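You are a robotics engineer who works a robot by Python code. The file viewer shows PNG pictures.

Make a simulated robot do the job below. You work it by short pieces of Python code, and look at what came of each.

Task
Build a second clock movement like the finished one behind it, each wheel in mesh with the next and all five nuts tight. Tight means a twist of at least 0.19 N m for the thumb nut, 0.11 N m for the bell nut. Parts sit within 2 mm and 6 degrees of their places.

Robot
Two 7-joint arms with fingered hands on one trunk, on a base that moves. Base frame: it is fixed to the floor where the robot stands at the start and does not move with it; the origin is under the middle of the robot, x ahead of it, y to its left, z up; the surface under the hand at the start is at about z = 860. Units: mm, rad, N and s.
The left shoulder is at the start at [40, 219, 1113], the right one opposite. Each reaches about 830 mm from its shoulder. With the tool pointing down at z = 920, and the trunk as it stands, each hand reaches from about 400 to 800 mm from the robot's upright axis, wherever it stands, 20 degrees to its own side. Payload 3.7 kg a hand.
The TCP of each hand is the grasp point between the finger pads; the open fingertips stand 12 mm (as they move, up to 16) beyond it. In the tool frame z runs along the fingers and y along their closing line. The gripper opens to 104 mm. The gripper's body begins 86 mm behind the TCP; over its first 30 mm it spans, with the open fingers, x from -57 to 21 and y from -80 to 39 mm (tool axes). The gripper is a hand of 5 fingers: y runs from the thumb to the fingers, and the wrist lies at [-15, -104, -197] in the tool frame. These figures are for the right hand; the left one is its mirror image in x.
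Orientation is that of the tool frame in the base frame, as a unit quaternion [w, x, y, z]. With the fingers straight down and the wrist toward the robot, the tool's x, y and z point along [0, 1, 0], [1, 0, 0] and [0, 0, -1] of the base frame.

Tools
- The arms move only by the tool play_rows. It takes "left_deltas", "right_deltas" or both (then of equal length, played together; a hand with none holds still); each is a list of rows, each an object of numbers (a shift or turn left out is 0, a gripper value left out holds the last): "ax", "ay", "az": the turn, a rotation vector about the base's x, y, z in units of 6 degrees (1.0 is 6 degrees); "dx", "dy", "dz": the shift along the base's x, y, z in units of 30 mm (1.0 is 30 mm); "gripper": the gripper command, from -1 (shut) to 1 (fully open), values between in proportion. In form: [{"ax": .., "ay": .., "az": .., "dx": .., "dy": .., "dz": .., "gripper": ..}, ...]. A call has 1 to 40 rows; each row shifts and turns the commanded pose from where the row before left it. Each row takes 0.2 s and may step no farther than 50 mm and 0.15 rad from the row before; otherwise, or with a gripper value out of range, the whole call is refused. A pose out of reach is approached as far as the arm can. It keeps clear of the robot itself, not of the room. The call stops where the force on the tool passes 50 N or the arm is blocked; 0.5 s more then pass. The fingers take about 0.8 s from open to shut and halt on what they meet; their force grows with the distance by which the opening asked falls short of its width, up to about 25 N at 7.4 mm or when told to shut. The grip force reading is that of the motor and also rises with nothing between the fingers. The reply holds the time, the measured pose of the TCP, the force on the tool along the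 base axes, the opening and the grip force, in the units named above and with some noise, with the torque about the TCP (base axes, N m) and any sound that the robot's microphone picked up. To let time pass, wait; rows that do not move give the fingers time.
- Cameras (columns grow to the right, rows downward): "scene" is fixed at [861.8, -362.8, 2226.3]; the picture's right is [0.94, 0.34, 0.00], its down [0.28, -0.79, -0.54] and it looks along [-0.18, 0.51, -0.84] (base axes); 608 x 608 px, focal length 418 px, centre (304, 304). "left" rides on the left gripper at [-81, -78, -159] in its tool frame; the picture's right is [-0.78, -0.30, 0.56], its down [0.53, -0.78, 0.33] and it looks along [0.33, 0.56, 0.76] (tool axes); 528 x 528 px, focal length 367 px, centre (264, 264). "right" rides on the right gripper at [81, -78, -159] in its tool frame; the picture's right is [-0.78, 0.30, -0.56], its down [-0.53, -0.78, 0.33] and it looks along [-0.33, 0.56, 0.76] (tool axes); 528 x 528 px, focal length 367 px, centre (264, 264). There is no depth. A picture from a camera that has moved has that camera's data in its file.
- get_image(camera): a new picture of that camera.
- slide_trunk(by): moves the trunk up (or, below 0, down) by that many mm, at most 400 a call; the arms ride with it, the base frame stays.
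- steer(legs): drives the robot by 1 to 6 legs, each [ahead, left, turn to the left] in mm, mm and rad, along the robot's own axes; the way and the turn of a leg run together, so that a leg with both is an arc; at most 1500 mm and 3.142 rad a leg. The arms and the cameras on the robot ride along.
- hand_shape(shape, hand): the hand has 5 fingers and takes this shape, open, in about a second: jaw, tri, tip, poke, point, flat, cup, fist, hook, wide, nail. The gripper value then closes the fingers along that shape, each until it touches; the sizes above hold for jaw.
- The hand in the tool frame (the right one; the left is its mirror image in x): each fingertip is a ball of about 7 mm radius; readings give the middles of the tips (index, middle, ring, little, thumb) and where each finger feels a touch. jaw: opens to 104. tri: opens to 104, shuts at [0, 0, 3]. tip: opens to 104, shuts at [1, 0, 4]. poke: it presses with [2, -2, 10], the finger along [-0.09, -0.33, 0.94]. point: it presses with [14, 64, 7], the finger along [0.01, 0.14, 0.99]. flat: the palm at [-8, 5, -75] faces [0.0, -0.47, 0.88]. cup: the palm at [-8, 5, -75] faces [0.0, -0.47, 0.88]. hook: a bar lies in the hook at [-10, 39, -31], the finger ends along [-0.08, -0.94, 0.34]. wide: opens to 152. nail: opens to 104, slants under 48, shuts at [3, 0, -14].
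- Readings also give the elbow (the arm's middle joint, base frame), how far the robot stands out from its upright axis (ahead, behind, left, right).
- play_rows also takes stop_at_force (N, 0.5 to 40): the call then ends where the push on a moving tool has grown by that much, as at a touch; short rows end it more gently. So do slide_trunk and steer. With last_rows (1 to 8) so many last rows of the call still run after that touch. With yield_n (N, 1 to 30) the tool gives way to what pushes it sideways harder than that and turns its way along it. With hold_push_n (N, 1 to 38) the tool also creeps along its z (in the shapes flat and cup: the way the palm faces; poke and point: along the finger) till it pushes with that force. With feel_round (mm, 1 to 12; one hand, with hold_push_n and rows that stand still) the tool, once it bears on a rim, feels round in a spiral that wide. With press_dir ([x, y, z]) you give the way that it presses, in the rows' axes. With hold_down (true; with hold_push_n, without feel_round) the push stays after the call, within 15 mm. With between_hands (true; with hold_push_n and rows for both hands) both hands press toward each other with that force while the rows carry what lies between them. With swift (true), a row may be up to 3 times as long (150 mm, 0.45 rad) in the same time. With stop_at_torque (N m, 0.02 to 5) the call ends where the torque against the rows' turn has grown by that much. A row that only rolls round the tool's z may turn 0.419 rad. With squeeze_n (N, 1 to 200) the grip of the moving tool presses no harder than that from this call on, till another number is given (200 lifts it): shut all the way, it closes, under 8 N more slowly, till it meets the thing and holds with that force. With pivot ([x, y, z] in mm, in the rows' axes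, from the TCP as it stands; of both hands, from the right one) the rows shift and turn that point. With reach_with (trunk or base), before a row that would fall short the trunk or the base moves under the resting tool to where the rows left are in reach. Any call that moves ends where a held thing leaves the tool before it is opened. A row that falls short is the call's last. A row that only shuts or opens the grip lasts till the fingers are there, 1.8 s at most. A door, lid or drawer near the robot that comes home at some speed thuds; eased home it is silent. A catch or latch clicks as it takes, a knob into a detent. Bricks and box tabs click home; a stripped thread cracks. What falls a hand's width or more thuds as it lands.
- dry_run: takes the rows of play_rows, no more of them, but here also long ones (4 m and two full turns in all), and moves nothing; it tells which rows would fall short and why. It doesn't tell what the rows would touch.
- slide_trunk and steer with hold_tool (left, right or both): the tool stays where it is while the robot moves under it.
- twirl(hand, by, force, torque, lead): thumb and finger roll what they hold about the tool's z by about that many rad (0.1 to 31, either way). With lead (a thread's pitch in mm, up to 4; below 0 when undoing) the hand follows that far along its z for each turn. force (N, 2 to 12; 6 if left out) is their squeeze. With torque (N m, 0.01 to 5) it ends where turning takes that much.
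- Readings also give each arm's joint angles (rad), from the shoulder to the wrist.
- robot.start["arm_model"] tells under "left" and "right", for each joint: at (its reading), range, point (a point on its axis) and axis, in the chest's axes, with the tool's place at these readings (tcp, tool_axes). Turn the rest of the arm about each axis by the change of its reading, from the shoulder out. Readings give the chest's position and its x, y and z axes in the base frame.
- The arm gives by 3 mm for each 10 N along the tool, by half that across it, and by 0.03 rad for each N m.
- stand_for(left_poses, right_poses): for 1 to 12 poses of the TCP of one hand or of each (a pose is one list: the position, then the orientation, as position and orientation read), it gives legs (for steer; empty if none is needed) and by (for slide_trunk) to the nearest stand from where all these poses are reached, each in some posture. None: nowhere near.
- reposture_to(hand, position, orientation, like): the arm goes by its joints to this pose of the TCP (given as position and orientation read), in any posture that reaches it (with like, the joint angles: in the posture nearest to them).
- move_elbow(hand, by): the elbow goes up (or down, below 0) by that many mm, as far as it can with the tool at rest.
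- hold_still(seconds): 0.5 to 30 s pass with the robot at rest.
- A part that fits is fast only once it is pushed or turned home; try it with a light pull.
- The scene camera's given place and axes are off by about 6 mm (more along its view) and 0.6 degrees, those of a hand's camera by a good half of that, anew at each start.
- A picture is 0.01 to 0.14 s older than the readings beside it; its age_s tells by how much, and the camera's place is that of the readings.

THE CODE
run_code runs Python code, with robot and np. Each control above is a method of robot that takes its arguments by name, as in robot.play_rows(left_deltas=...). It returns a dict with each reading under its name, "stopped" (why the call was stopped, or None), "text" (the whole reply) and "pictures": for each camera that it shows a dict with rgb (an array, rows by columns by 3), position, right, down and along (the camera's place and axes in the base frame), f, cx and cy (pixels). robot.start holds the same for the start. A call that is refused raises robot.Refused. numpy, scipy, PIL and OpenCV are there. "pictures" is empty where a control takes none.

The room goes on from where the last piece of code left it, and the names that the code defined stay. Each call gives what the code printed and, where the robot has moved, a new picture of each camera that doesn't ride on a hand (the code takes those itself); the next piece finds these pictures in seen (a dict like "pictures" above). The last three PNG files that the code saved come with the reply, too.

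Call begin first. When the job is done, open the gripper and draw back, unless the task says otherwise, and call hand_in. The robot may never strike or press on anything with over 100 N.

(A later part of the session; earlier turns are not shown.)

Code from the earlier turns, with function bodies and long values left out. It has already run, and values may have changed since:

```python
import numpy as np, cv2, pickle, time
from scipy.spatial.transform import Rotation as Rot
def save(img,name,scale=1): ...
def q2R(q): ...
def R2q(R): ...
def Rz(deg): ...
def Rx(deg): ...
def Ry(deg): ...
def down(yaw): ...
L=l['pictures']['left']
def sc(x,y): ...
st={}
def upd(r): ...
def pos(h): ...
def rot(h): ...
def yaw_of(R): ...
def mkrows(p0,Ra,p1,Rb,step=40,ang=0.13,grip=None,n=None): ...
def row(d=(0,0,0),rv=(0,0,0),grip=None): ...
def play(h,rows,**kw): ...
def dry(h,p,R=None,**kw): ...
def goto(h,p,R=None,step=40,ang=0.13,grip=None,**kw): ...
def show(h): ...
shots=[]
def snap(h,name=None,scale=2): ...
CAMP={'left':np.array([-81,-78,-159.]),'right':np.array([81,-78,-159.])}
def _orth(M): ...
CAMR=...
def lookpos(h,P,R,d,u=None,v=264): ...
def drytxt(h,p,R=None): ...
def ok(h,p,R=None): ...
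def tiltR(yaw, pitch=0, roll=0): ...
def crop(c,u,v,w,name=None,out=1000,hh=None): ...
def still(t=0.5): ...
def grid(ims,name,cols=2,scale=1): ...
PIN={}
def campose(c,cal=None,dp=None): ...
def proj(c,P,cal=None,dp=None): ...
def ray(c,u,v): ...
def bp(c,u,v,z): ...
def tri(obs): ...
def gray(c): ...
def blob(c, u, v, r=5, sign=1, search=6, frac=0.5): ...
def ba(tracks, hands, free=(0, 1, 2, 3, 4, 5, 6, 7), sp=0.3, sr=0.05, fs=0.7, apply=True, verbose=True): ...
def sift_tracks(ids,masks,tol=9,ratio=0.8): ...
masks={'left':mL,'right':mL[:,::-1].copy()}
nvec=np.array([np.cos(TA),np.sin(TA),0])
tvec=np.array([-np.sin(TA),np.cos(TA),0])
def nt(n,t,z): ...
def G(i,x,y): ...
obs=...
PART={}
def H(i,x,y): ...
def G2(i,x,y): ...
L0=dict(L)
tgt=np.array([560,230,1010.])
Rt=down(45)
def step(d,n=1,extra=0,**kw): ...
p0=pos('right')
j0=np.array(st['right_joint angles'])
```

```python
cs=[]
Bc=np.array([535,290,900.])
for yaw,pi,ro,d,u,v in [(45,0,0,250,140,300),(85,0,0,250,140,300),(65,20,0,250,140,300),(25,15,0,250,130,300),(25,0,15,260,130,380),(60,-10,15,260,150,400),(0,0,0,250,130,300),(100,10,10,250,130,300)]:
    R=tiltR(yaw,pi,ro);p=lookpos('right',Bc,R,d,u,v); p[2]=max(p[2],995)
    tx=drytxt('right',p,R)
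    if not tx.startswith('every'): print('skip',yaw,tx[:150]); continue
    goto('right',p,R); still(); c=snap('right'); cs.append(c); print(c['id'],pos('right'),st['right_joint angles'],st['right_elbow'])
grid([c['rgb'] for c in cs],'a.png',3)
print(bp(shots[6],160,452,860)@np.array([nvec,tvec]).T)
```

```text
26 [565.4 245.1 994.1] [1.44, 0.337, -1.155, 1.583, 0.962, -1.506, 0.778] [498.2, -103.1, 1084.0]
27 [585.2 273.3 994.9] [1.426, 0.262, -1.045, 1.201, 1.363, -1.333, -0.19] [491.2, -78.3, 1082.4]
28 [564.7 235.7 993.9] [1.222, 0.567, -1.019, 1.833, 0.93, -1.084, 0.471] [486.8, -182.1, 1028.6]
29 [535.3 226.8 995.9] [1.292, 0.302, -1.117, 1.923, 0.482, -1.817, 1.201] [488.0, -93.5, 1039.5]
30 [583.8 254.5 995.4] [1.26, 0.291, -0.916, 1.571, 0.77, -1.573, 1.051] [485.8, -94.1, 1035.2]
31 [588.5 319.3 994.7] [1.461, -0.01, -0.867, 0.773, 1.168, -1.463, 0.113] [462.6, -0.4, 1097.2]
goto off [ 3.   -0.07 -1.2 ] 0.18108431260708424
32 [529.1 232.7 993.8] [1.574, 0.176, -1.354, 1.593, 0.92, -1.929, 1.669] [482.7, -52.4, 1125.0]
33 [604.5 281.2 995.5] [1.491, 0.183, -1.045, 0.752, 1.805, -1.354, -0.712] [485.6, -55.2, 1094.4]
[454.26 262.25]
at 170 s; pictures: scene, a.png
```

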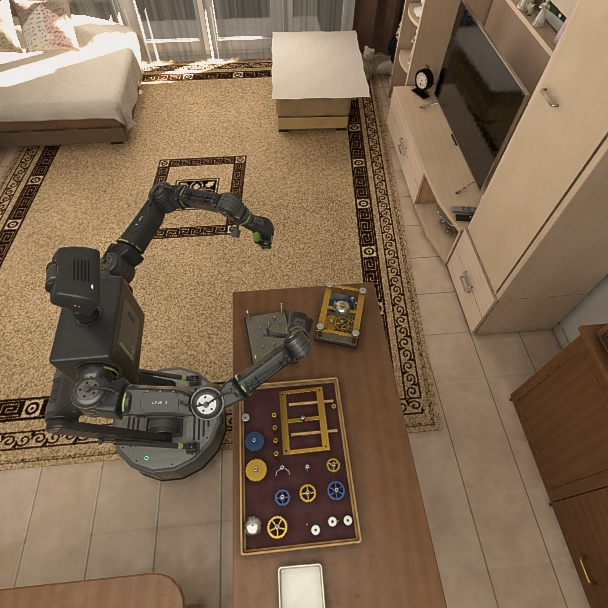

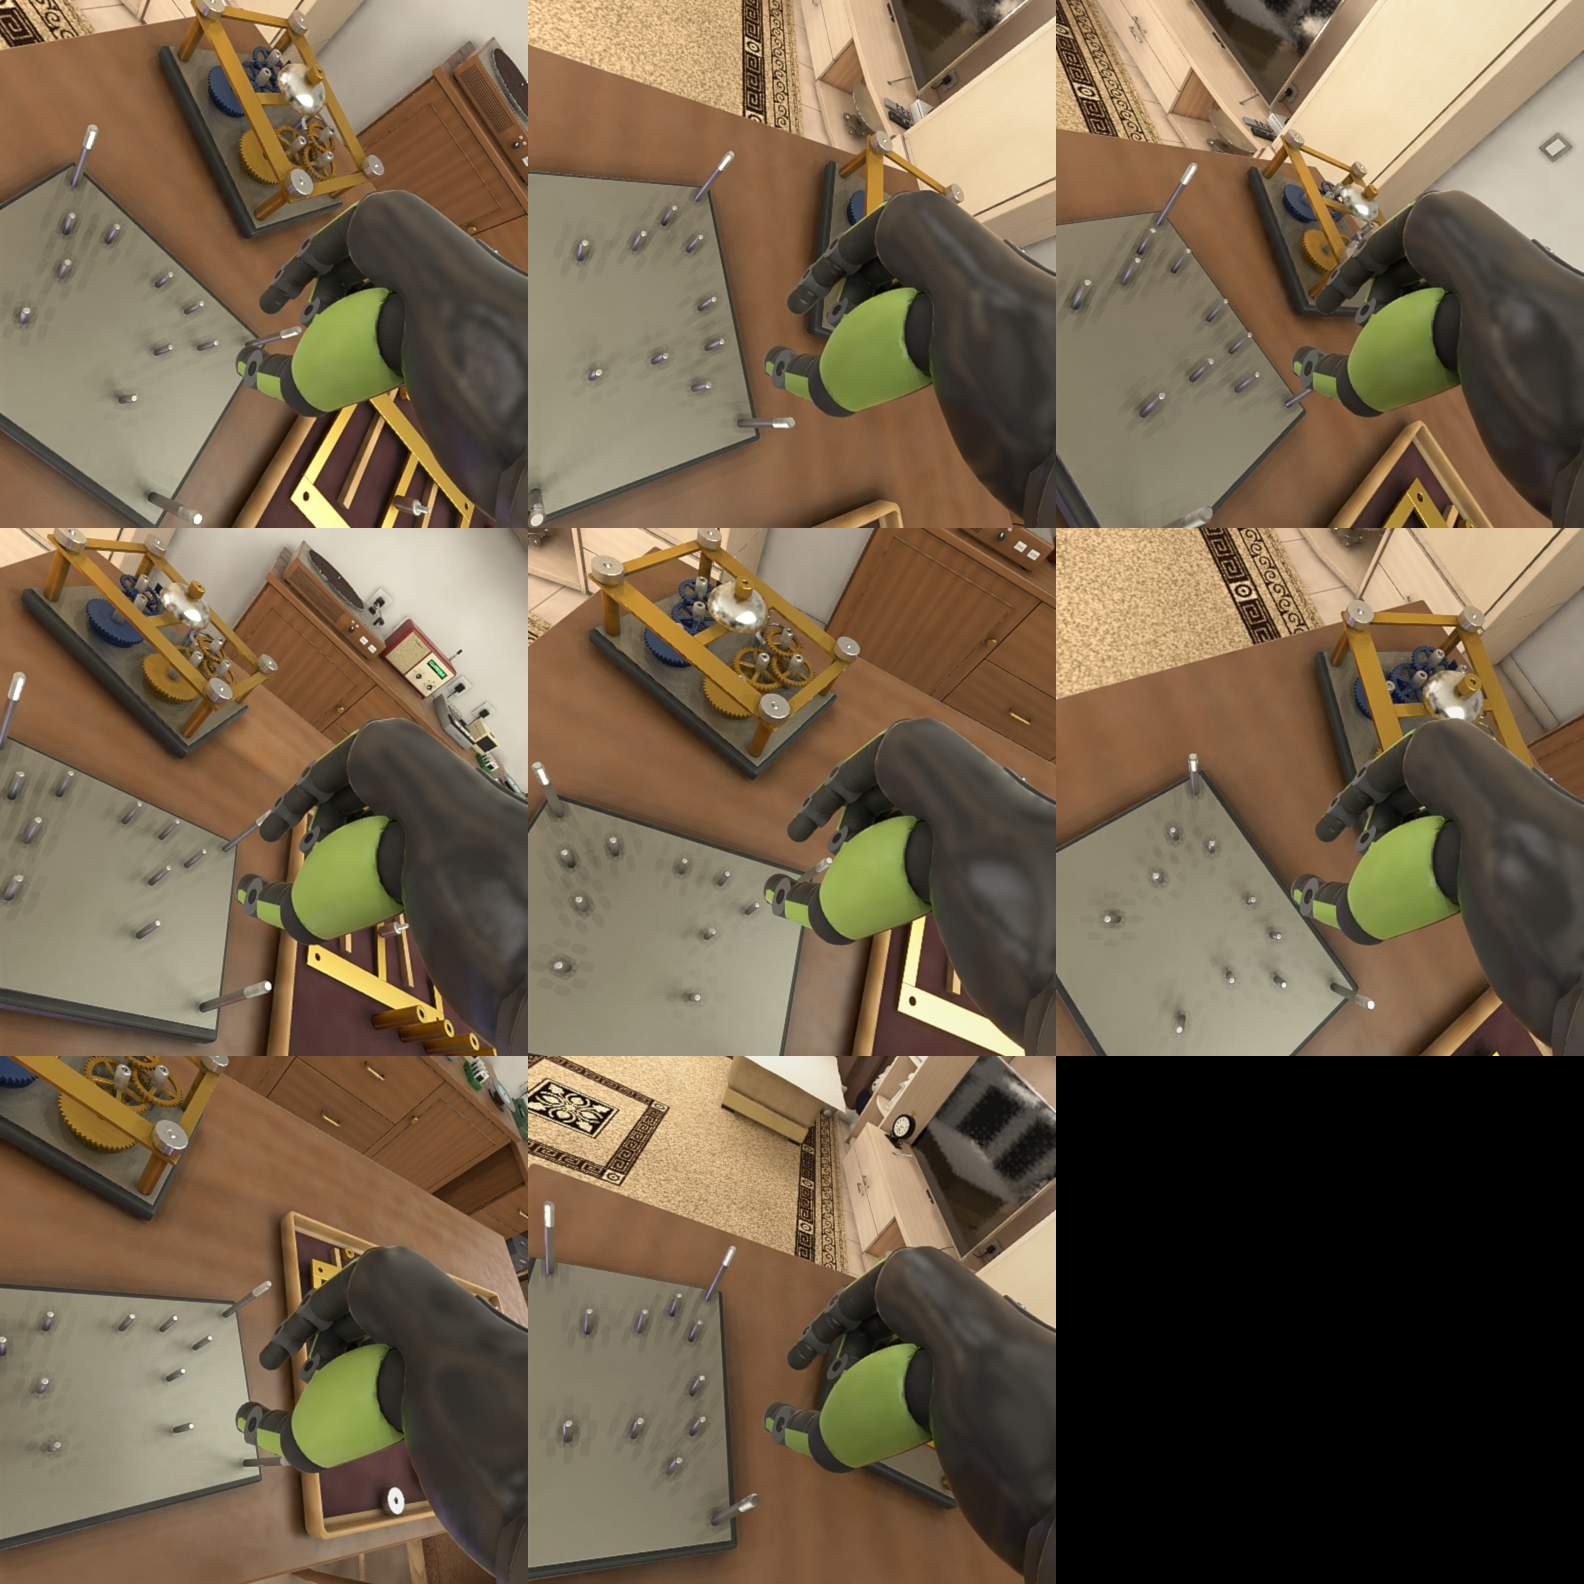

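```python
mR=np.full((528,528),255,np.uint8); cv2.fillPoly(mR,[np.array([(528,250),(400,178),(345,188),(240,250),(222,360),(300,425),(400,410),(440,490),(500,528),(528,528)])],0); masks['right']=mR
def vis(c,uv,m=6):
    u,v=uv; return m<u<528-m and m<v<528-m and masks[c['hand']][int(v),int(u)]>0
PT=[]
for k in PIN:
    t=[]
    for i in list(range(6,12))+list(range(26,34)):
        uv=proj(shots[i],PIN[k])
        if vis(shots[i],uv): t.append((i,*blob(shots[i],*uv,r=3.3,search=5)))
    PT.append(t)
HT=[];HN=[]
for k,o in obs.items():
    if len(o)>1 and k!='STUD':
        rr=4.5 if k[0] in 'SH' else 3.0
        HT.append([(c['id'],*blob(c,u,v,r=rr,sign=-1,search=2.5)) for c,u,v in o]); HN.append(k)
TR=sift_tracks(list(range(12,20))+list(range(26,34)),masks,tol=4); TL=sift_tracks(list(range(2,12)),masks,tol=3)
print(len(TR),len(TL))
P,err,dps=ba(PT+HT+TR+TL,['left','right'],free=range(6),fs=0.5)
for k,p,e in zip(list(PIN)+HN,P,err): print(k,p,e.round(1))
for s in dps: print(s,dps[s])
```

```text
1267 760
left [2.503, 3.448, 1.663, -0.331, 0.252, -0.026, 0.0, 0.0, 0.0, 0.0, 0.0] sd [0.271, 0.268, 0.356, 0.043, 0.044, 0.036]
right [-2.733, 1.385, -0.5, -0.074, -0.236, -0.128, 0.0, 0.0, 0.0, 0.0, 0.0] sd [0.277, 0.247, 0.386, 0.04, 0.039, 0.03]
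median err 0.16192620760308418 n 2057 dp rms [0.437, 0.351, 0.363, 0.045, 0.048, 0.039]
Y1 [514.95 234.   910.12] [0.4 0.4 0.2 0.1 0.1 0.2 0.1 0.1 0.1 0.2 0.6 0.1 0.1 0.2]
Y2 [546.26 256.33 910.04] [0.2 0.3 0.3 0.2 0.2 0.2 0.3 0.3 0.4 0.2 0.3 0.1 0.2 0.3]
Y3 [579.92 248.76 909.93] [0.1 0.2 0.2 0.2 0.3 0.2 0.2 0.2 0.1 0.2 0.5 0.1 0.  0.1]
Y4 [578.6  279.21 909.92] [0.4 0.1 0.  0.1 0.3 0.3 0.1 0.4 0.2 0.2 0.4 0.3 0.1 0.1]
A [562.01 305.34 909.88] [0.3 0.4 0.3 0.  0.2 0.4 0.2 0.4 0.1 0.2 0.1 0.2 0.2 0.1]
F [535.   345.98 910.03] [0.1 0.3 0.2 0.2 0.9 0.6 0.3 0.2 0.2 0.1 0.3 0.2 0.1 0.4]
B3 [508.73 356.83 910.09] [0.1 0.1 0.3 0.7 0.1 0.2 0.  0.1 0.3 0.2 0.1 0.2]
B2 [498.97 326.02 910.06] [0.1 0.1 0.3 0.9 0.1 0.1 0.2 0.1 0.1 0.3 0.1 0.2 0.3 0.3]
B1 [472.07 301.49 909.99] [0.4 0.4 0.6 0.3 0.3 0.4 0.1 0.1 0.3 0.5 0.2 0.1 0.1 0.3]
Y1 [ 651.92 -154.82  894.4 ] [0.4 0.3 2.5 0.7]
Y2 [ 770.07 -277.14  900.58] [0.1 0.1 0.1]
Y3 [ 822.22 -164.48  906.84] [0.1 0.2 0.1 0.1]
Y4 [868.8  -65.03 913.42] [0.3 0.4 0.2 0.4 0.2]
A [ 726.94 -125.77  912.59] [0.1 0.1 0.3 0.2]
F [796.49 -98.72 913.66] [0.3 0.3 0.3 0.7]
B2 [ 899.73 -128.71  900.18] [0.2 0.1 0.  0.1]
B3 [ 756.01 -200.39  907.61] [0.1 0.3 0.3 0.1 0.9]
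S1 [645.86  12.67 917.22] [0.4 0.6 1.3 0.3]
S2 [662.6  -23.67 917.2 ] [0.2 0.2 0.2 0.1]
S3 [679.69 -59.94 917.41] [0.3 1.  0.1 0.8]
S4 [696.34 -95.74 917.38] [0.3 0.6 0.3 0.3]
N1 [ 875.06 -246.22  876.5 ] [0.2 0.1 0.2 0.1]
N2 [ 913.91 -209.63  876.65] [0.3 0.  0.2 0.1]
N3 [ 955.   -191.71  876.44] [0.2 0.1 0.1 0.1]
BN [814.33 118.74 877.69] [0.2 0.2 0.8 0.6]
BELL [ 701.89 -295.89  881.98] [0.2 0.2]
H1 [638.83 100.57 870.18] [0.3 0.3 0.1 0.1]
H2 [752.53 154.03 878.21] [0.1 0.  0.2 0.2]
H3 [831.06 -14.29 878.23] [0.4 0.3 0.2 0.2 0.1]
H4 [717.19 -67.37 869.63] [0.3 0.2 0.3 0.1 0.2 1.1]
2 [ 0.64 -0.01  0.48  0.01 -0.04  0.01]
3 [0.29 0.4  0.19 0.1  0.04 0.07]
4 [-0.62 -0.23 -0.32  0.04  0.04 -0.03]
5 [-0.16 -0.04 -0.21 -0.04 -0.03  0.01]
6 [-0.06  0.72  0.33  0.    0.04  0.05]
7 [ 0.02 -0.5  -0.05 -0.07 -0.08 -0.02]
8 [ 0.2  -0.43 -0.19 -0.03  0.01 -0.04]
9 [-0.06 -0.23 -0.43 -0.07  0.   -0.04]
10 [-0.36  0.23  0.15  0.03  0.03  0.01]
11 [-0.16  0.37 -0.21  0.04  0.   -0.02]
12 [ 0.45  0.26  0.45 -0.01 -0.08  0.06]
13 [-0.71 -0.3  -0.34 -0.    0.03 -0.03]
14 [ 0.51  0.28  0.35  0.01 -0.03 -0.01]
15 [-0.74 -0.39 -0.31 -0.01  0.04 -0.02]
16 [-0.5  -0.24 -0.73 -0.02  0.03  0.08]
17 [-0.51 -0.37 -0.13 -0.07  0.05  0.  ]
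18 [ 0.95  0.16  0.39  0.09 -0.01 -0.1 ]
19 [ 0.52  0.59  0.49  0.02 -0.06  0.01]
26 [ 0.22  0.42 -0.22  0.04  0.07  0.01]
27 [ 0.41  0.34  0.12  0.03 -0.06 -0.02]
28 [ 0.29 -0.15  0.32  0.   -0.05  0.03]
29 [-0.18 -0.13 -0.6  -0.07  0.11 -0.02]
30 [-0.21  0.29  0.72  0.02 -0.06 -0.02]
31 [ 0.35 -0.52  0.04 -0.04  0.01  0.01]
32 [-0.23 -0.38 -0.33 -0.02  0.01 -0.02]
33 [-0.33 -0.12  0.06  0.02  0.03  0.04]
at 170 s; pictures: none, as the robot has not moved
```

```python
for k,p in zip(list(PIN),P): PIN[k]=p
for k,p in zip(HN,P[9:]): PART[k]=p
lib6=r'''
AM=robot.start['arm_model']
def _rod(a,t):
    K=np.array([[0,-a[2],a[1]],[a[2],0,-a[0]],[-a[1],a[0],0]]); return np.eye(3)+np.sin(t)*K+(1-np.cos(t))*K@K
def chest():
    return np.array(st['chest position'],float),_orth(np.array(st['chest axes']).T)
def fk(h,q,ch=None):
    m=AM[h]; p,R=chest() if ch is None else ch; pts=[];axs=[]
    for i in range(7):
        a=np.array(m['axis'][i]);o=np.array(m['point'][i]); pts.append(p+R@o);axs.append(R@a)
        Ri=_rod(a/np.linalg.norm(a),q[i]-m['at'][i]); p=p+R@(o-Ri@o); R=R@Ri
    return p+R@np.array(m['tcp']),R@np.array(m['tool_axes']).T,np.array(pts),np.array(axs)
def ik(h,p,R,q0=None,ch=None,margin=0.08):
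    ch=chest() if ch is None else ch
    q=np.array(st[h+'_joint angles'] if q0 is None else q0,float); rg=np.array(AM[h]['range'])+[margin,-margin]; rg[3,0]=0.3
    for it in range(60):
        t,Rt,pts,axs=fk(h,q,ch); e=np.concatenate([(p-t)/300,Rot.from_matrix(R@Rt.T).as_rotvec()])
        if np.linalg.norm(e)<2e-3: return q,pts
        J=np.vstack([np.cross(axs,t-pts).T/300,axs.T]); dq=J.T@np.linalg.solve(J@J.T+1e-3*np.eye(6),e)
        fr=~(((q<=rg[:,0]+1e-6)&(dq<0))|((q>=rg[:,1]-1e-6)&(dq>0))); J=J*fr; dq=J.T@np.linalg.solve(J@J.T+1e-3*np.eye(6),e)
        q=np.clip(q+dq*min(1,0.4/np.abs(dq).max()),rg[:,0],rg[:,1])
    return None,None
'''
open('/workdir/lib6.py','w').write(lib6); exec(lib6)
print(fk('left',st['left_joint angles'])[0],pos('left'),fk('right',st['right_joint angles'])[0],pos('right'))
NT=np.array([nvec,tvec,[0,0,1]])
def obs_pose(T,az,el,d,uv,spin):
    los=np.array([np.cos(np.radians(az))*np.cos(np.radians(el)),np.sin(np.radians(az))*np.cos(np.radians(el)),-np.sin(np.radians(el))])
    dc=np.array([(uv[0]-264)/367.4,(uv[1]-264)/367.4,1]);dc/=np.linalg.norm(dc)
    r=np.cross(los,[0,0,1]);r/=np.linalg.norm(r);dn=np.cross(los,r)
    A=np.array([r,dn,los]).T@Rz(spin)
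    Rc=A@Rot.align_vectors([[0,0,1]],[dc])[0].as_matrix()
    R=Rc@CAMR['left'].T; C=T-los*d
    return C-R@CAMP['left'],R,C
Tg=np.array([535,290,915.])
for az in (-40,-60,-80):
  for uv in [(400,160),(420,300),(300,110)]:
    for spin in (-30,0,30,60,90):
        p,R,C=obs_pose(Tg,az,20,270,uv,spin); q,pts=ik('left',p,R)
        if q is not None: print(az,uv,spin,'tcp',(NT@p).round(),'wrist',(NT@pts[5]).round(),'elbow',(NT@pts[3]).round(),q)
print({k:(NT@v).round() for k,v in PIN.items()})
```

```text
[ 386.91  546.31 1056.36] [ 400.9  542.6 1055.9] [ 590.68  284.11 1000.25] [604.5 281.2 995.5]
-40 (400, 160) -30 tcp [560. 162. 854.] wrist [503. 356. 950.] elbow [ 246.  479. 1021.] [ 1.06  1.   -1.36  1.53  2.43 -0.59 -0.2 ]
-40 (400, 160) 0 tcp [608. 177. 872.] wrist [540. 362. 979.] elbow [ 268.  464. 1023.] [ 1.11  0.93 -1.29  1.39  2.39 -0.66 -0.67]
-40 (400, 160) 30 tcp [645. 179. 911.] wrist [ 560.  354. 1021.] elbow [ 284.  455. 1033.] [ 1.18  0.88 -1.24  1.35  2.34 -0.69 -1.09]
-40 (400, 160) 60 tcp [660. 166. 961.] wrist [ 558.  336. 1065.] elbow [ 290.  454. 1046.] [ 1.24  0.87 -1.21  1.41  2.29 -0.67 -1.48]
-40 (400, 160) 90 tcp [ 650.  143. 1008.] wrist [ 535.  312. 1098.] elbow [ 285.  462. 1062.] [ 1.31  0.91 -1.24  1.57  2.27 -0.61 -1.87]
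-40 (420, 300) -30 tcp [613. 153. 897.] wrist [504. 344. 934.] elbow [232. 454. 953.] [ 0.7   0.87 -0.85  1.51  2.36 -0.45 -0.32]
-40 (420, 300) 0 tcp [635. 150. 929.] wrist [546. 353. 963.] elbow [265. 439. 965.] [ 0.85  0.8  -0.87  1.35  2.53 -0.66 -0.93]
-40 (420, 300) 30 tcp [640. 138. 965.] wrist [ 571.  347. 1007.] elbow [290. 429. 987.] [ 0.98  0.76 -0.91  1.28  2.55 -0.84 -1.37]
-40 (420, 300) 60 tcp [627. 119. 997.] wrist [ 573.  328. 1055.] elbow [ 301.  430. 1010.] [ 1.1   0.76 -0.96  1.34  2.5  -0.94 -1.73]
-40 (420, 300) 90 tcp [ 599.   99. 1015.] wrist [ 551.  303. 1094.] elbow [ 299.  442. 1036.] [ 1.2   0.82 -1.06  1.49  2.44 -0.96 -2.07]
-40 (300, 110) -30 tcp [513. 142. 858.] wrist [517. 349. 942.] elbow [ 260.  469. 1021.] [ 1.1   0.95 -1.42  1.46  2.58 -0.86 -0.29]
-40 (300, 110) 0 tcp [562. 168. 852.] wrist [554. 353. 976.] elbow [ 285.  454. 1033.] [ 1.19  0.88 -1.42  1.32  2.42 -0.91 -0.65]
-40 (300, 110) 30 tcp [612. 183. 872.] wrist [ 573.  343. 1022.] elbow [ 299.  446. 1050.] [ 1.29  0.84 -1.4   1.29  2.26 -0.89 -0.98]
-40 (300, 110) 60 tcp [649. 183. 913.] wrist [ 568.  322. 1068.] elbow [ 302.  448. 1072.] [ 1.39  0.85 -1.43  1.38  2.11 -0.78 -1.26]
-40 (300, 110) 90 tcp [663. 169. 965.] wrist [ 540.  296. 1102.] elbow [ 295.  457. 1100.] [ 1.52  0.89 -1.53  1.56  1.98 -0.59 -1.52]
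-60 (400, 160) -30 tcp [606. 171. 854.] wrist [619. 373. 950.] elbow [ 333.  394. 1016.] [ 1.19  0.63 -1.36  0.79  2.54 -1.24 -0.54]
-60 (400, 160) 0 tcp [657. 169. 872.] wrist [655. 365. 979.] elbow [ 367.  342. 1030.] [ 1.27  0.44 -1.27  0.46  2.48 -1.37 -1.08]
-60 (400, 160) 30 tcp [691. 157. 911.] wrist [ 671.  351. 1021.] elbow [ 380.  319. 1052.] [ 1.35  0.36 -1.18  0.35  2.43 -1.41 -1.55]
-60 (400, 160) 60 tcp [701. 140. 961.] wrist [ 663.  335. 1065.] elbow [ 370.  348. 1056.] [ 1.35  0.46 -1.11  0.63  2.4  -1.32 -1.9 ]
-60 (400, 160) 90 tcp [ 684.  122. 1008.] wrist [ 633.  320. 1098.] elbow [ 350.  383. 1051.] [ 1.32  0.58 -1.05  0.97  2.38 -1.22 -2.24]
-60 (420, 300) -30 tcp [652. 144. 897.] wrist [615. 361. 934.] elbow [327. 385. 988.] [ 1.07  0.59 -1.12  0.81  2.66 -1.07 -0.66]
-60 (420, 300) 0 tcp [672. 134. 929.] wrist [657. 354. 963.] elbow [ 370.  323. 1017.] [ 1.22  0.37 -1.05  0.38  2.64 -1.41 -1.19]
-60 (420, 300) 60 tcp [654. 107. 997.] wrist [ 675.  322. 1055.] elbow [ 381.  319. 1056.] [ 1.35  0.36 -1.04  0.48  2.56 -1.63 -2.  ]
-60 (420, 300) 90 tcp [ 620.   98. 1015.] wrist [ 646.  306. 1094.] elbow [ 361.  364. 1052.] [ 1.33  0.51 -1.05  0.88  2.51 -1.56 -2.33]
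-60 (300, 110) -30 tcp [555. 168. 858.] wrist [629. 362. 942.] elbow [ 346.  376. 1018.] [ 1.23  0.56 -1.45  0.69  2.6  -1.53 -0.56]
-60 (300, 110) 60 tcp [697. 160. 913.] wrist [ 668.  319. 1068.] elbow [ 375.  341. 1069.] [ 1.41  0.44 -1.29  0.61  2.26 -1.32 -1.82]
-60 (300, 110) 90 tcp [705. 142. 965.] wrist [ 632.  304. 1102.] elbow [ 352.  386. 1071.] [ 1.4   0.6  -1.25  1.    2.23 -1.09 -2.11]
{'Y1': array([566.,  -6., 910.]), 'Y2': array([603.,   1., 910.]), 'Y3': array([631., -20., 910.]), 'Y4': array([642.,   9., 910.]), 'A': array([638.,  39., 910.]), 'F': array([631.,  87., 910.]), 'B3': array([612., 108., 910.]), 'B2': array([590.,  85., 910.]), 'B1': array([555.,  74., 910.])}
at 170 s; pictures: none, as the robot has not moved
```

```python
lib7=r'''
from scipy.ndimage import map_coordinates
def sample(c,P,img=None):
    uv=proj(c,P); im=np.asarray(c['rgb'],np.float32) if img is None else img
    if im.ndim==2: return map_coordinates(im,[uv[...,1]-.5,uv[...,0]-.5],order=1,mode='nearest')
    return np.stack([map_coordinates(im[...,k],[uv[...,1]-.5,uv[...,0]-.5],order=1,mode='nearest') for k in range(3)],-1)
def ortho(c,C,half,out=500,yaw=0):
    # top-down view: picture up = +x (turned by yaw), picture left = +y
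    g=(np.arange(out)+.5-out/2)*2*half/out; X,Y=np.meshgrid(g,g); R=Rz(yaw)
    P=np.asarray(C,float)+(-Y)[...,None]*R[:,0]+(-X)[...,None]*R[:,1]
    uv=(proj(c,P)-.5).astype(np.float32)
    return cv2.remap(np.asarray(c['rgb']).astype(np.uint8),uv[...,0],uv[...,1],cv2.INTER_CUBIC)
def frame_of(ax):
    ax=np.asarray(ax,float)/np.linalg.norm(ax); e1=np.cross([0,1,0],ax);e1/=np.linalg.norm(e1); return e1,np.cross(ax,e1),ax
def circ(C,r,ax=(0,0,1),n=72):
    e1,e2,_=frame_of(ax); a=np.linspace(0,2*np.pi,n+1)
    return np.asarray(C,float)+r*(np.cos(a)[:,None]*e1+np.sin(a)[:,None]*e2)
def view(c,P,w,out=520,curves=(),pts=(),hh=None):
    u,v=proj(c,P); im=crop(c,u,v,w,out=out,hh=hh); s=out/(2*w); hh=w if hh is None else hh
    cols=[(255,0,0),(0,255,0),(0,255,255),(255,0,255),(255,255,0)]
    f=lambda Q:((proj(c,Q)-[u-w,v-hh])*s-.5)
    for i,cv in enumerate(curves): cv2.polylines(im,[np.round(f(np.asarray(cv))*16).astype(np.int32)],False,cols[i%5],1,cv2.LINE_AA,4)
    for i,q in enumerate(pts): cv2.drawMarker(im,tuple(int(x) for x in np.round(f(q))),cols[i%5],cv2.MARKER_CROSS,9,1)
    return im
def colmap(c,col):
    im=np.asarray(c['rgb'],np.float32); r,g,b=im[...,0],im[...,1],im[...,2]; s=r+g+b+40
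    if col=='Y': return np.clip(((g-b)/s-0.05)/0.12,0,1)*np.clip((g/(r+5)-0.66)/0.06,0,1)*np.clip(((r-g)/s+0.03)/0.02,0,1)
    return np.clip(((b-r)/s+0.0)/0.14,0,1)
'''
open('/workdir/lib7.py','w').write(lib7); exec(lib7)
PART['B1']=np.array([*tri([G(12,251,460),(shots[20],352,507)])[0][:2],894.4]); print(tri([G(12,251,460),(shots[20],352,507)]))
from scipy.optimize import minimize
def rimscore(k,ids,z,r):
    s=0
    for i in ids:
        m=CM[i]; C=[*PART[k][:2],z]
        s+=np.mean(sample(shots[i],circ(C,r-2.6,n=200),m))-np.mean(sample(shots[i],circ(C,r+0.3,n=200),m))+0.5*np.mean(sample(shots[i],circ(C,r-1.3,n=200),m))
    return s/len(ids)
ims=[]
for k,ids in dict(Y1=[12,17],B1=[12],Y2=[16,19],Y3=[17,18,19],Y4=[16,17,14],B2=[17,18,19],B3=[15,16,18,19]).items():
    CM={i:colmap(shots[i],k[0]) for i in ids}
    best=max((rimscore(k,ids,PART[k][2]-dz,r),dz,r) for dz in np.arange(10,20,1) for r in np.arange(18,36,0.5)); print(k,best)
    _,dz,r=best; i=ids[0 if k in('Y4','B1') else -1]; C=PART[k]-[0,0,dz]
    ims.append(view(shots[i],C,65,390,[circ(C,r),circ(PART[k],5),circ([*C[:2],866.3],4)]))
ims.append(view(shots[17],PART['A'],50,390,[circ(PART['A'],5),circ([*PART['A'][:2],866.3],5)]))
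grid(ims,'a.png',4)
```

```text
(array([612.03, -76.99, 892.8 ]), [[-0.2, -0.5], [0.0, 0.4]])
Y1 (np.float32(0.5845338), np.int64(16), np.float64(34.5))
B1 (np.float32(1.2141037), np.int64(17), np.float64(32.0))
Y2 (np.float32(0.4202314), np.int64(14), np.float64(30.5))
Y3 (np.float32(1.0753362), np.int64(16), np.float64(25.0))
Y4 (np.float32(0.856679), np.int64(14), np.float64(20.5))
B2 (np.float32(1.0451922), np.int64(17), np.float64(27.0))
B3 (np.float32(1.139458), np.int64(15), np.float64(23.0))
at 170 s; pictures: a.png
```

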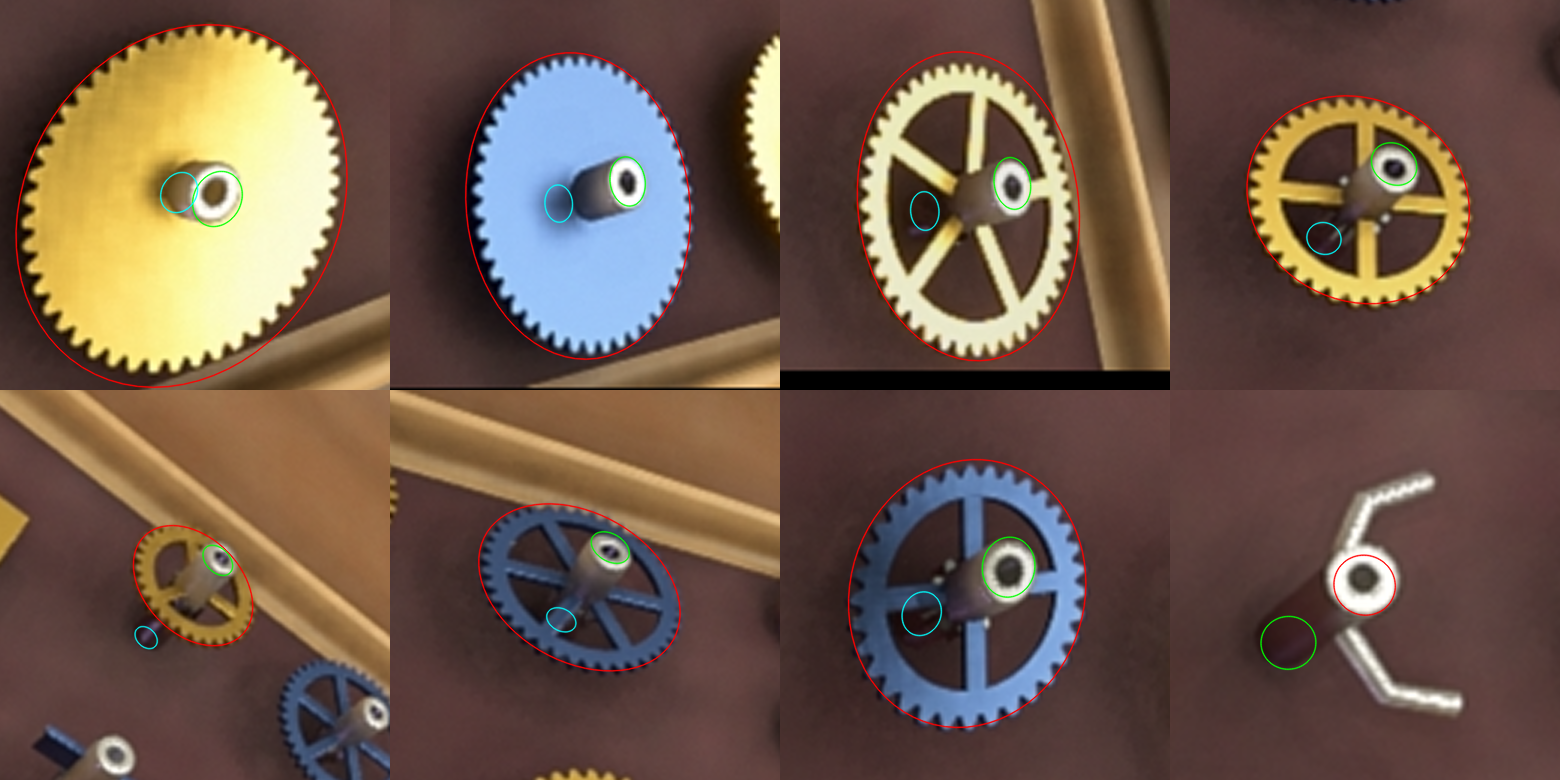

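```python
for s in dps: shots[s]['dp']=dps[s]
lib8=r'''
def obs_pose(T,az,el,d,uv,spin):
    los=np.array([np.cos(np.radians(az))*np.cos(np.radians(el)),np.sin(np.radians(az))*np.cos(np.radians(el)),-np.sin(np.radians(el))])
    dc=np.array([(uv[0]-264)/367.4,(uv[1]-264)/367.4,1]);dc/=np.linalg.norm(dc)
    r=np.cross(los,[0,0,1]);r/=np.linalg.norm(r);dn=np.cross(los,r)
    A=np.array([r,dn,los]).T@Rz(spin)
    Rc=A@Rot.align_vectors([[0,0,1]],[dc])[0].as_matrix()
    R=Rc@CAMR['left'].T; C=T-los*d
    return C-R@CAMP['left'],R,C
def upview(c,P,half,out=520,curves=(),pts=(),hh=None):
    # upright view toward P; half = half width in mm at P
    p,_=campose(c); P=np.asarray(P,float); los=P-p; D=np.linalg.norm(los); los=los/D
    r=np.cross(los,[0,0,1]);r/=np.linalg.norm(r);dn=np.cross(los,r); hh=half if hh is None else hh
    s=out/(2*half); oh=int(round(2*hh*s))
    X,Y=np.meshgrid((np.arange(out)+.5)/s-half,(np.arange(oh)+.5)/s-hh)
    uv=(proj(c,P+X[...,None]*r+Y[...,None]*dn)-.5).astype(np.float32)
    im=cv2.remap(np.asarray(c['rgb']).astype(np.uint8),uv[...,0],uv[...,1],cv2.INTER_CUBIC)
    def f(Q):
        d=np.asarray(Q,float)-p; w=d@los; return np.stack([(d@r*D/w+half)*s-.5,(d@dn*D/w+hh)*s-.5],-1)
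    cols=[(255,0,0),(0,255,0),(0,255,255),(255,0,255),(255,255,0)]
    for i,cv in enumerate(curves): cv2.polylines(im,[np.round(f(cv)*16).astype(np.int32)],False,cols[i%5],1,cv2.LINE_AA,4)
    for i,q in enumerate(pts): cv2.drawMarker(im,tuple(int(x) for x in np.round(f(q))),cols[i%5],cv2.MARKER_CROSS,9,1)
    return im
def boxpts(h,p,R,lo,hi,n=5):
    g=np.stack(np.meshgrid(*[np.linspace(a,b,n) for a,b in zip(lo,hi)]),-1).reshape(-1,3)
    if h=='left': g=g*[-1,1,1]
    return p+g@R.T
def fistpts(p,R): return np.vstack([boxpts('left',p,R,[-58,-52,-129],[28,41,-12],7),p+R@CAMP['left']])
def fine(h,p,R,tol=0.5,tolz=1.2,tola=0.4,n=12,off=None,verbose=False):
    # settle so that the point TCP+R@off is at p+R@off
    off=np.zeros(3) if off is None else np.asarray(off,float)
    for i in range(n+1):
        e=(p+R@off)-(pos(h)+rot(h)@off); er=Rot.from_matrix(R@rot(h).T).as_rotvec()
        if verbose: print(i,e,np.degrees(er))
        if (np.linalg.norm(e[:2])<tol and abs(e[2])<tolz and np.degrees(np.linalg.norm(er))<tola) or i==n: break
        g=0.85 if np.linalg.norm(e)>3 else 0.55
        r=play(h,[row(g*(p-pos(h)) if np.degrees(np.linalg.norm(er))>=tola else g*e,er*(0.7 if np.degrees(np.linalg.norm(er))>=tola else 0)),row(),row(),row()])
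        if r['stopped']: break
    return e
def gcmd(mm): return 2*mm/104-1
'''
open('/workdir/lib8.py','w').write(lib8); exec(lib8)
POST=dict(FR=np.array([623,238,951.]),FL=np.array([522,399,951.]),NL=np.array([417,327,951.]),NR=np.array([518,166,951.]))
goto('right',[540,200,1010],down(60)); goto('right',[515,215,975],down(60))
for az,el,d,uv,spin in [(-40,20,290,(400,180),75),(-40,20,290,(420,220),90),(-50,22,280,(400,200),80),(-30,20,270,(400,200),80)]:
    p,R,C=obs_pose(PIN['Y1']+[0,0,10],az,el,d,uv,spin); fp=fistpts(p,R)
    print(az,(NT@p).round(),(NT@C).round(),'minz',fp[:,2].min().round(),'to posts',[np.linalg.norm(fp-q,axis=1).min().round() for q in POST.values()],'to axis',np.linalg.norm((fp-PIN['Y1'])[:,:2],axis=1).min().round(),drytxt('left',p,R)[:100])
```

```text
goto off [-3.3 -1.3 -0.1] 0.2865489146845119
-40 [603. 123. 999.] [ 450.  241. 1019.] minz 968.0 to posts [np.float64(173.0), np.float64(61.0), np.float64(69.0), np.float64(166.0)] to axis 91.0 every row is in reach
-40 [ 580.   97. 1028.] [ 450.  241. 1019.] minz 995.0 to posts [np.float64(184.0), np.float64(80.0), np.float64(71.0), np.float64(153.0)] to axis 73.0 every row is in reach
-50 [ 618.   93. 1007.] [ 498.  245. 1025.] minz 977.0 to posts [np.float64(153.0), np.float64(41.0), np.float64(86.0), np.float64(150.0)] to axis 71.0 every row is in reach
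-30 [ 585.   99. 1000.] [ 420.  202. 1012.] minz 969.0 to posts [np.float64(162.0), np.float64(71.0), np.float64(49.0), np.float64(139.0)] to axis 65.0 every row is in reach
at 173 s; pictures: scene
```

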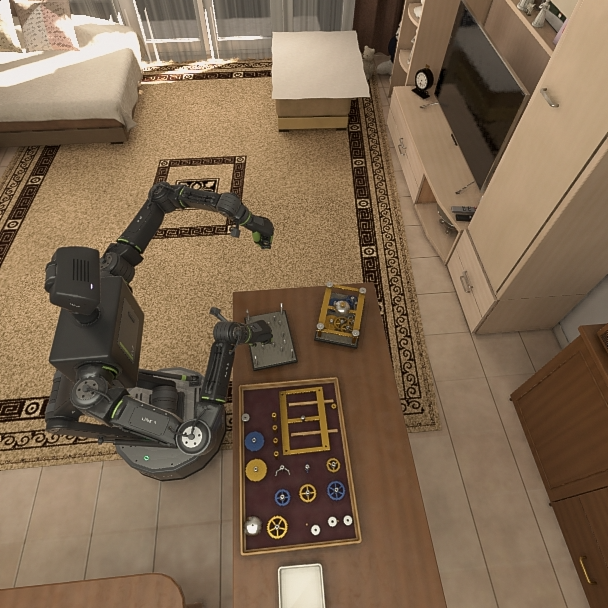

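```python
pO,RO,C=obs_pose(PIN['Y1']+[0,0,10],-40,20,290,(400,180),75)
w=pO+nt(0,100,60)
print(drytxt('left',w,RO)[:200])
goto('left',w,RO); print(st['left_joint angles'],NT@st['left_elbow'])
goto('left',pO,RO); still(); show('left'); print(st['left_joint angles'],NT@st['left_elbow'])
c=snap('left','a.png')
save(upview(c,pos('right')+[0,0,-10],90,900,pts=[pos('right')]+[pos('right')+rot('right')@np.array(t) for t in st['right_fingertips']]),'b.png')
```

```text
every row is in reach
[1.344, 1.166, -1.15, 1.628, 2.459, -0.831, -1.703] [ 235.19  504.36 1087.9 ]
goto off [-3.65  4.19  1.11] 0.09625335173453649
left pos [ 491.4  370.5 1000.3] yaw -73.4 zaxis [0.751, -0.086, -0.654] F [0.3, -0.7, -0.2] T [0.03, -0.03, -0.02] gap 0.0 gf 0.0
[1.316, 1.045, -1.293, 1.785, 2.295, -0.527, -1.593] [ 265.21  486.17 1067.9 ]
at 178 s; pictures: scene, a.png, b.png
```

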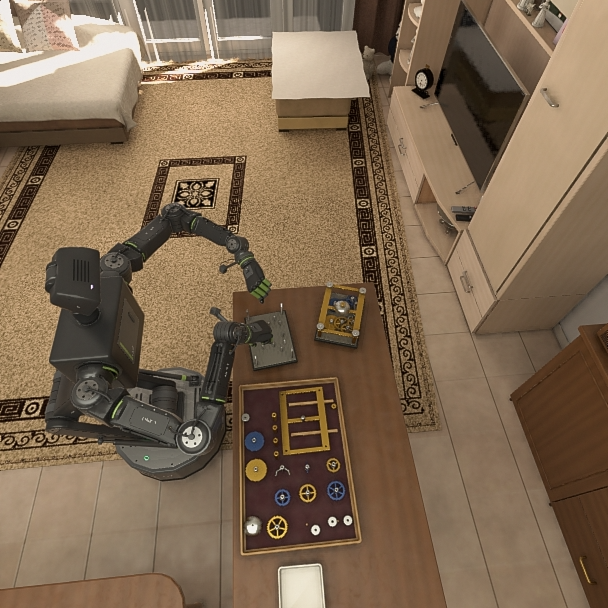

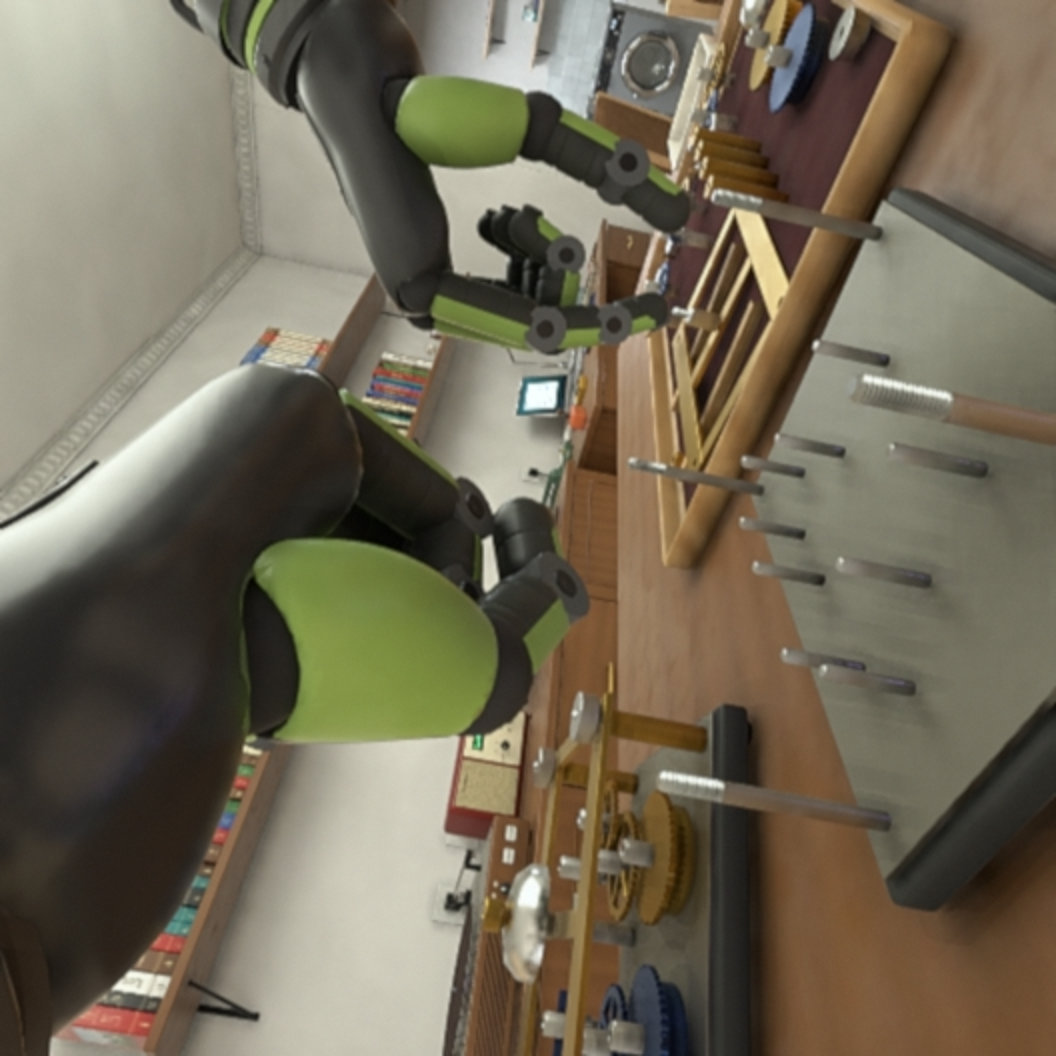

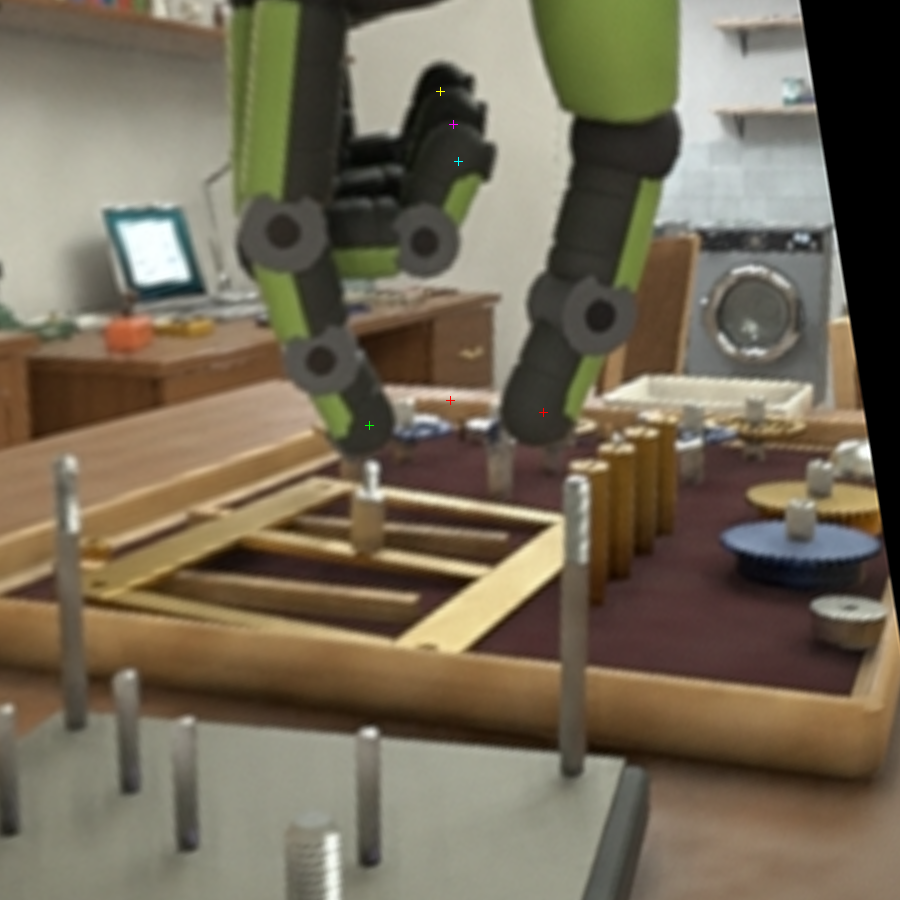

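```python
lib9=r'''
SAFE=1000
def travel(h,p,R,z=None):
    z=SAFE if z is None else z
    q=pos(h).copy()
    if q[2]<z-3: q[2]=z; goto(h,q,step=25)
    t=np.array([p[0],p[1],max(z,p[2])]); tx=drytxt(h,t,R)
    if not tx.startswith('every'): raise RuntimeError(tx)
    goto(h,t,R,step=35,ang=0.1)
    if p[2]<t[2]-1:
        tx=drytxt(h,p,R)
        if not tx.startswith('every'): raise RuntimeError(tx)
        goto(h,p,R,step=20)
def tips(h='right'):
    return np.array(st[h+'_fingertips'])[[0,4]]
def tipsw(h='right'): return pos(h)+tips(h)@rot(h).T
def touch(h='right'): return {k:v for k,v in st.items() if k.startswith(h) and 'touch' in k}
'''
open('/workdir/lib9.py','w').write(lib9); exec(lib9)
goto('right',[540,150,1000],down(50))
k='Y1'; Rg=down(35)
travel('right',PART[k]+[0,0,30],Rg); fine('right',PART[k]+[0,0,30],Rg,tol=1); still(); show('right')
c=snap('right','a.png'); uv=proj(c,PART[k]); b=blob(c,*uv,r=4,sign=-1,search=4); print(uv,b,bp(c,*b,PART[k][2])-PART[k])
save(view(c,PART[k],80,900,[circ(PART[k],5),circ(PART[k]-[0,0,15.5],33)]),'b.png')
```

```text
goto off [3.18 2.62 3.2 ] 0.32512958788693547
goto off [-0.72  0.92 -2.8 ] 0.32512958788693547
right pos [ 652.5 -155.1  923.9] yaw 35.0 zaxis [-0.005, -0.002, -1.0] F [-0.4, -0.2, -0.1] T [0.0, 0.01, -0.02] gap 20.5 gf 0.1
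[237.75 340.15] [237.77 337.94] [0.7  1.09 0.  ]
at 185 s; pictures: scene, a.png, b.png
```

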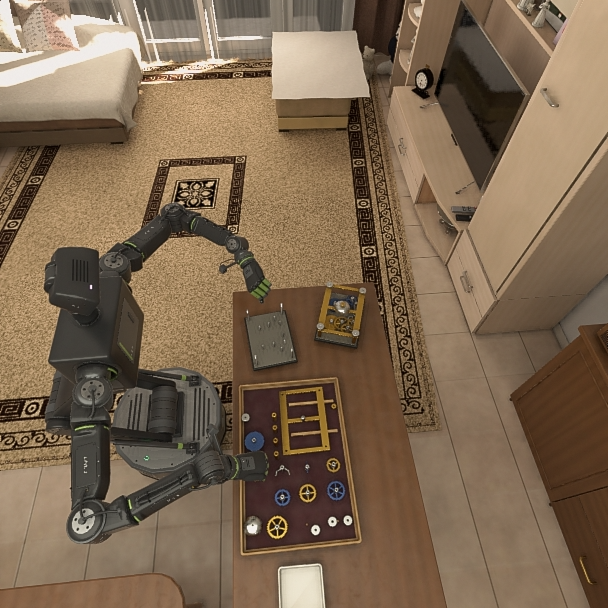

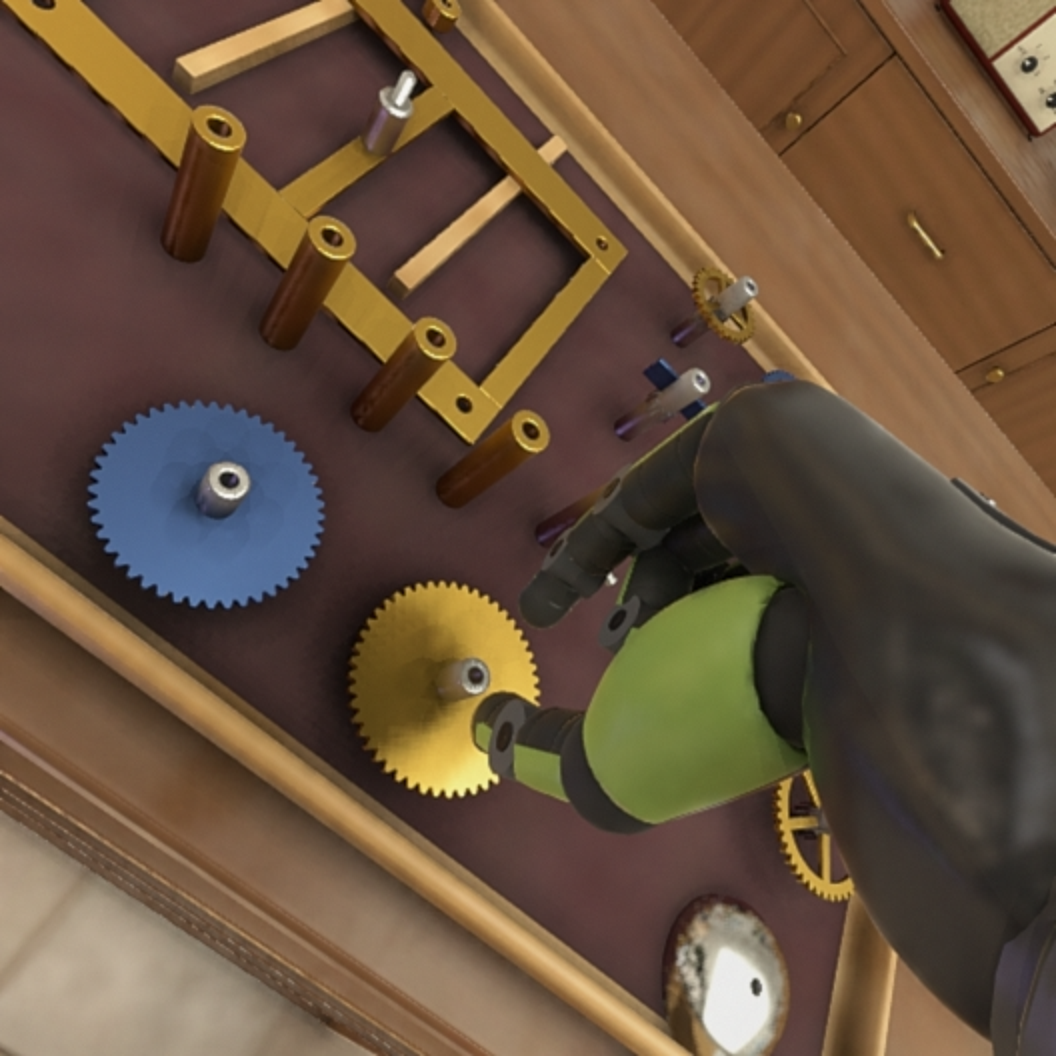

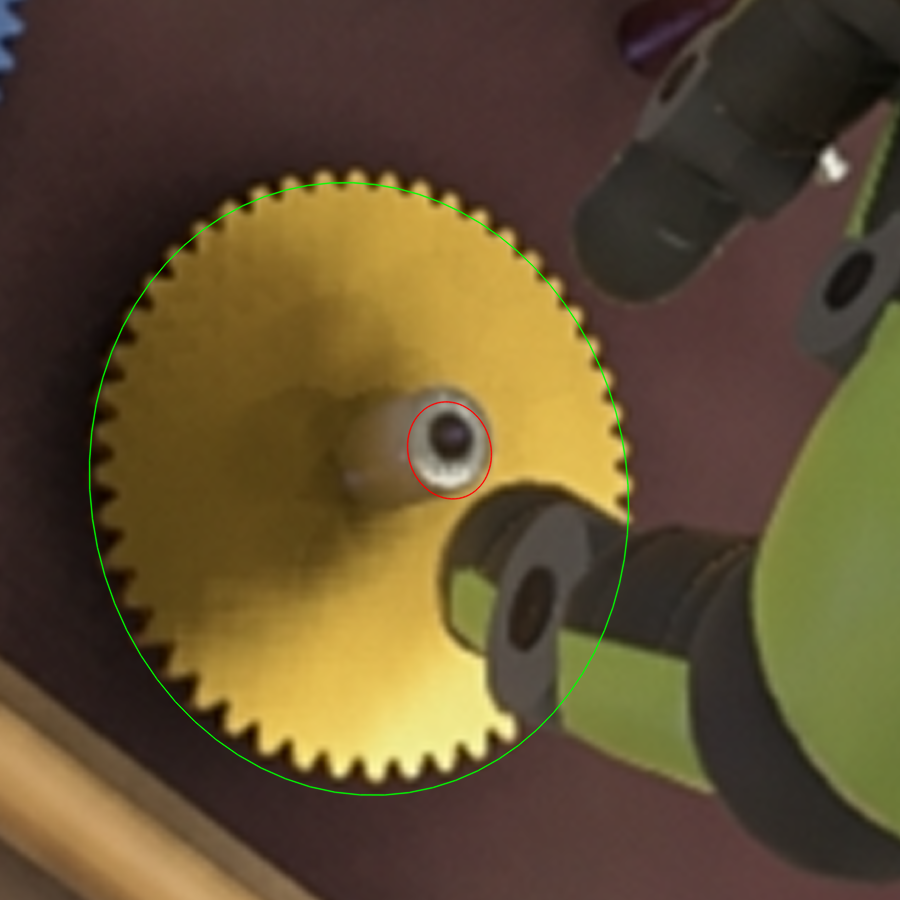

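```python
PART['Y1'][:2]+=[0.7,1.0]
pg=PART[k]+[0,0,-1.8]
goto('right',pg+[0,0,1],Rg,step=10,stop_at_force=4); print(fine('right',pg,Rg,tol=0.5,tolz=0.8)); still(); show('right')
c1=snap('right')
r=play('right',[row(grip=-1),row(),row()],squeeze_n=10); print(r['text'].split('right_position')[1].split('trunk')[0])
c2=snap('right')
grid([view(c,PART[k],80,700,[circ(PART[k],5),circ(PART[k]-[0,0,15.5],32.5)]) for c in (c1,c2)],'a.png')
```

```text
[-0.18  0.08 -0.3 ]
right pos [ 652.8 -153.9  892.9] yaw 35.0 zaxis [0.003, 0.001, -1.0] F [-0.8, 0.2, -0.9] T [0.0, -0.03, 0.02] gap 20.5 gf 0.1
: [652.6, -153.8, 893.3]
right_orientation: [0.002, 0.462, 0.887, 0.002]
right_ft_force: [0.0, 1.2, 0.8]
right_mean force: [-0.09, -0.01, 0.4]
right_ft_torque: [0.06, -0.03, 0.0]
right_finger_gap: 3.4
right_finger_force: 4.6
right_shape: tip
right_fingertips: [[1.2, 9.5, 5.0], [-7.9, -1.9, -55.4], [-25.2, -6.9, -63.7], [-35.6, -7.3, -68.7], [0.3, -12.6, 3.8]]
right_touch: [[0.7, 5.1, 4.5], -, -, -, [-1.2, -6.0, 3.7]]
right_joint angles: [1.171, 1.492, -1.208, 1.885, 1.351, -0.92, 0.284]
right_elbow: [358.9, -420.2, 1098.0]
right joints allow a turn about the tool's z of: [2.793, -2.967]
at 195 s; pictures: scene, a.png
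```

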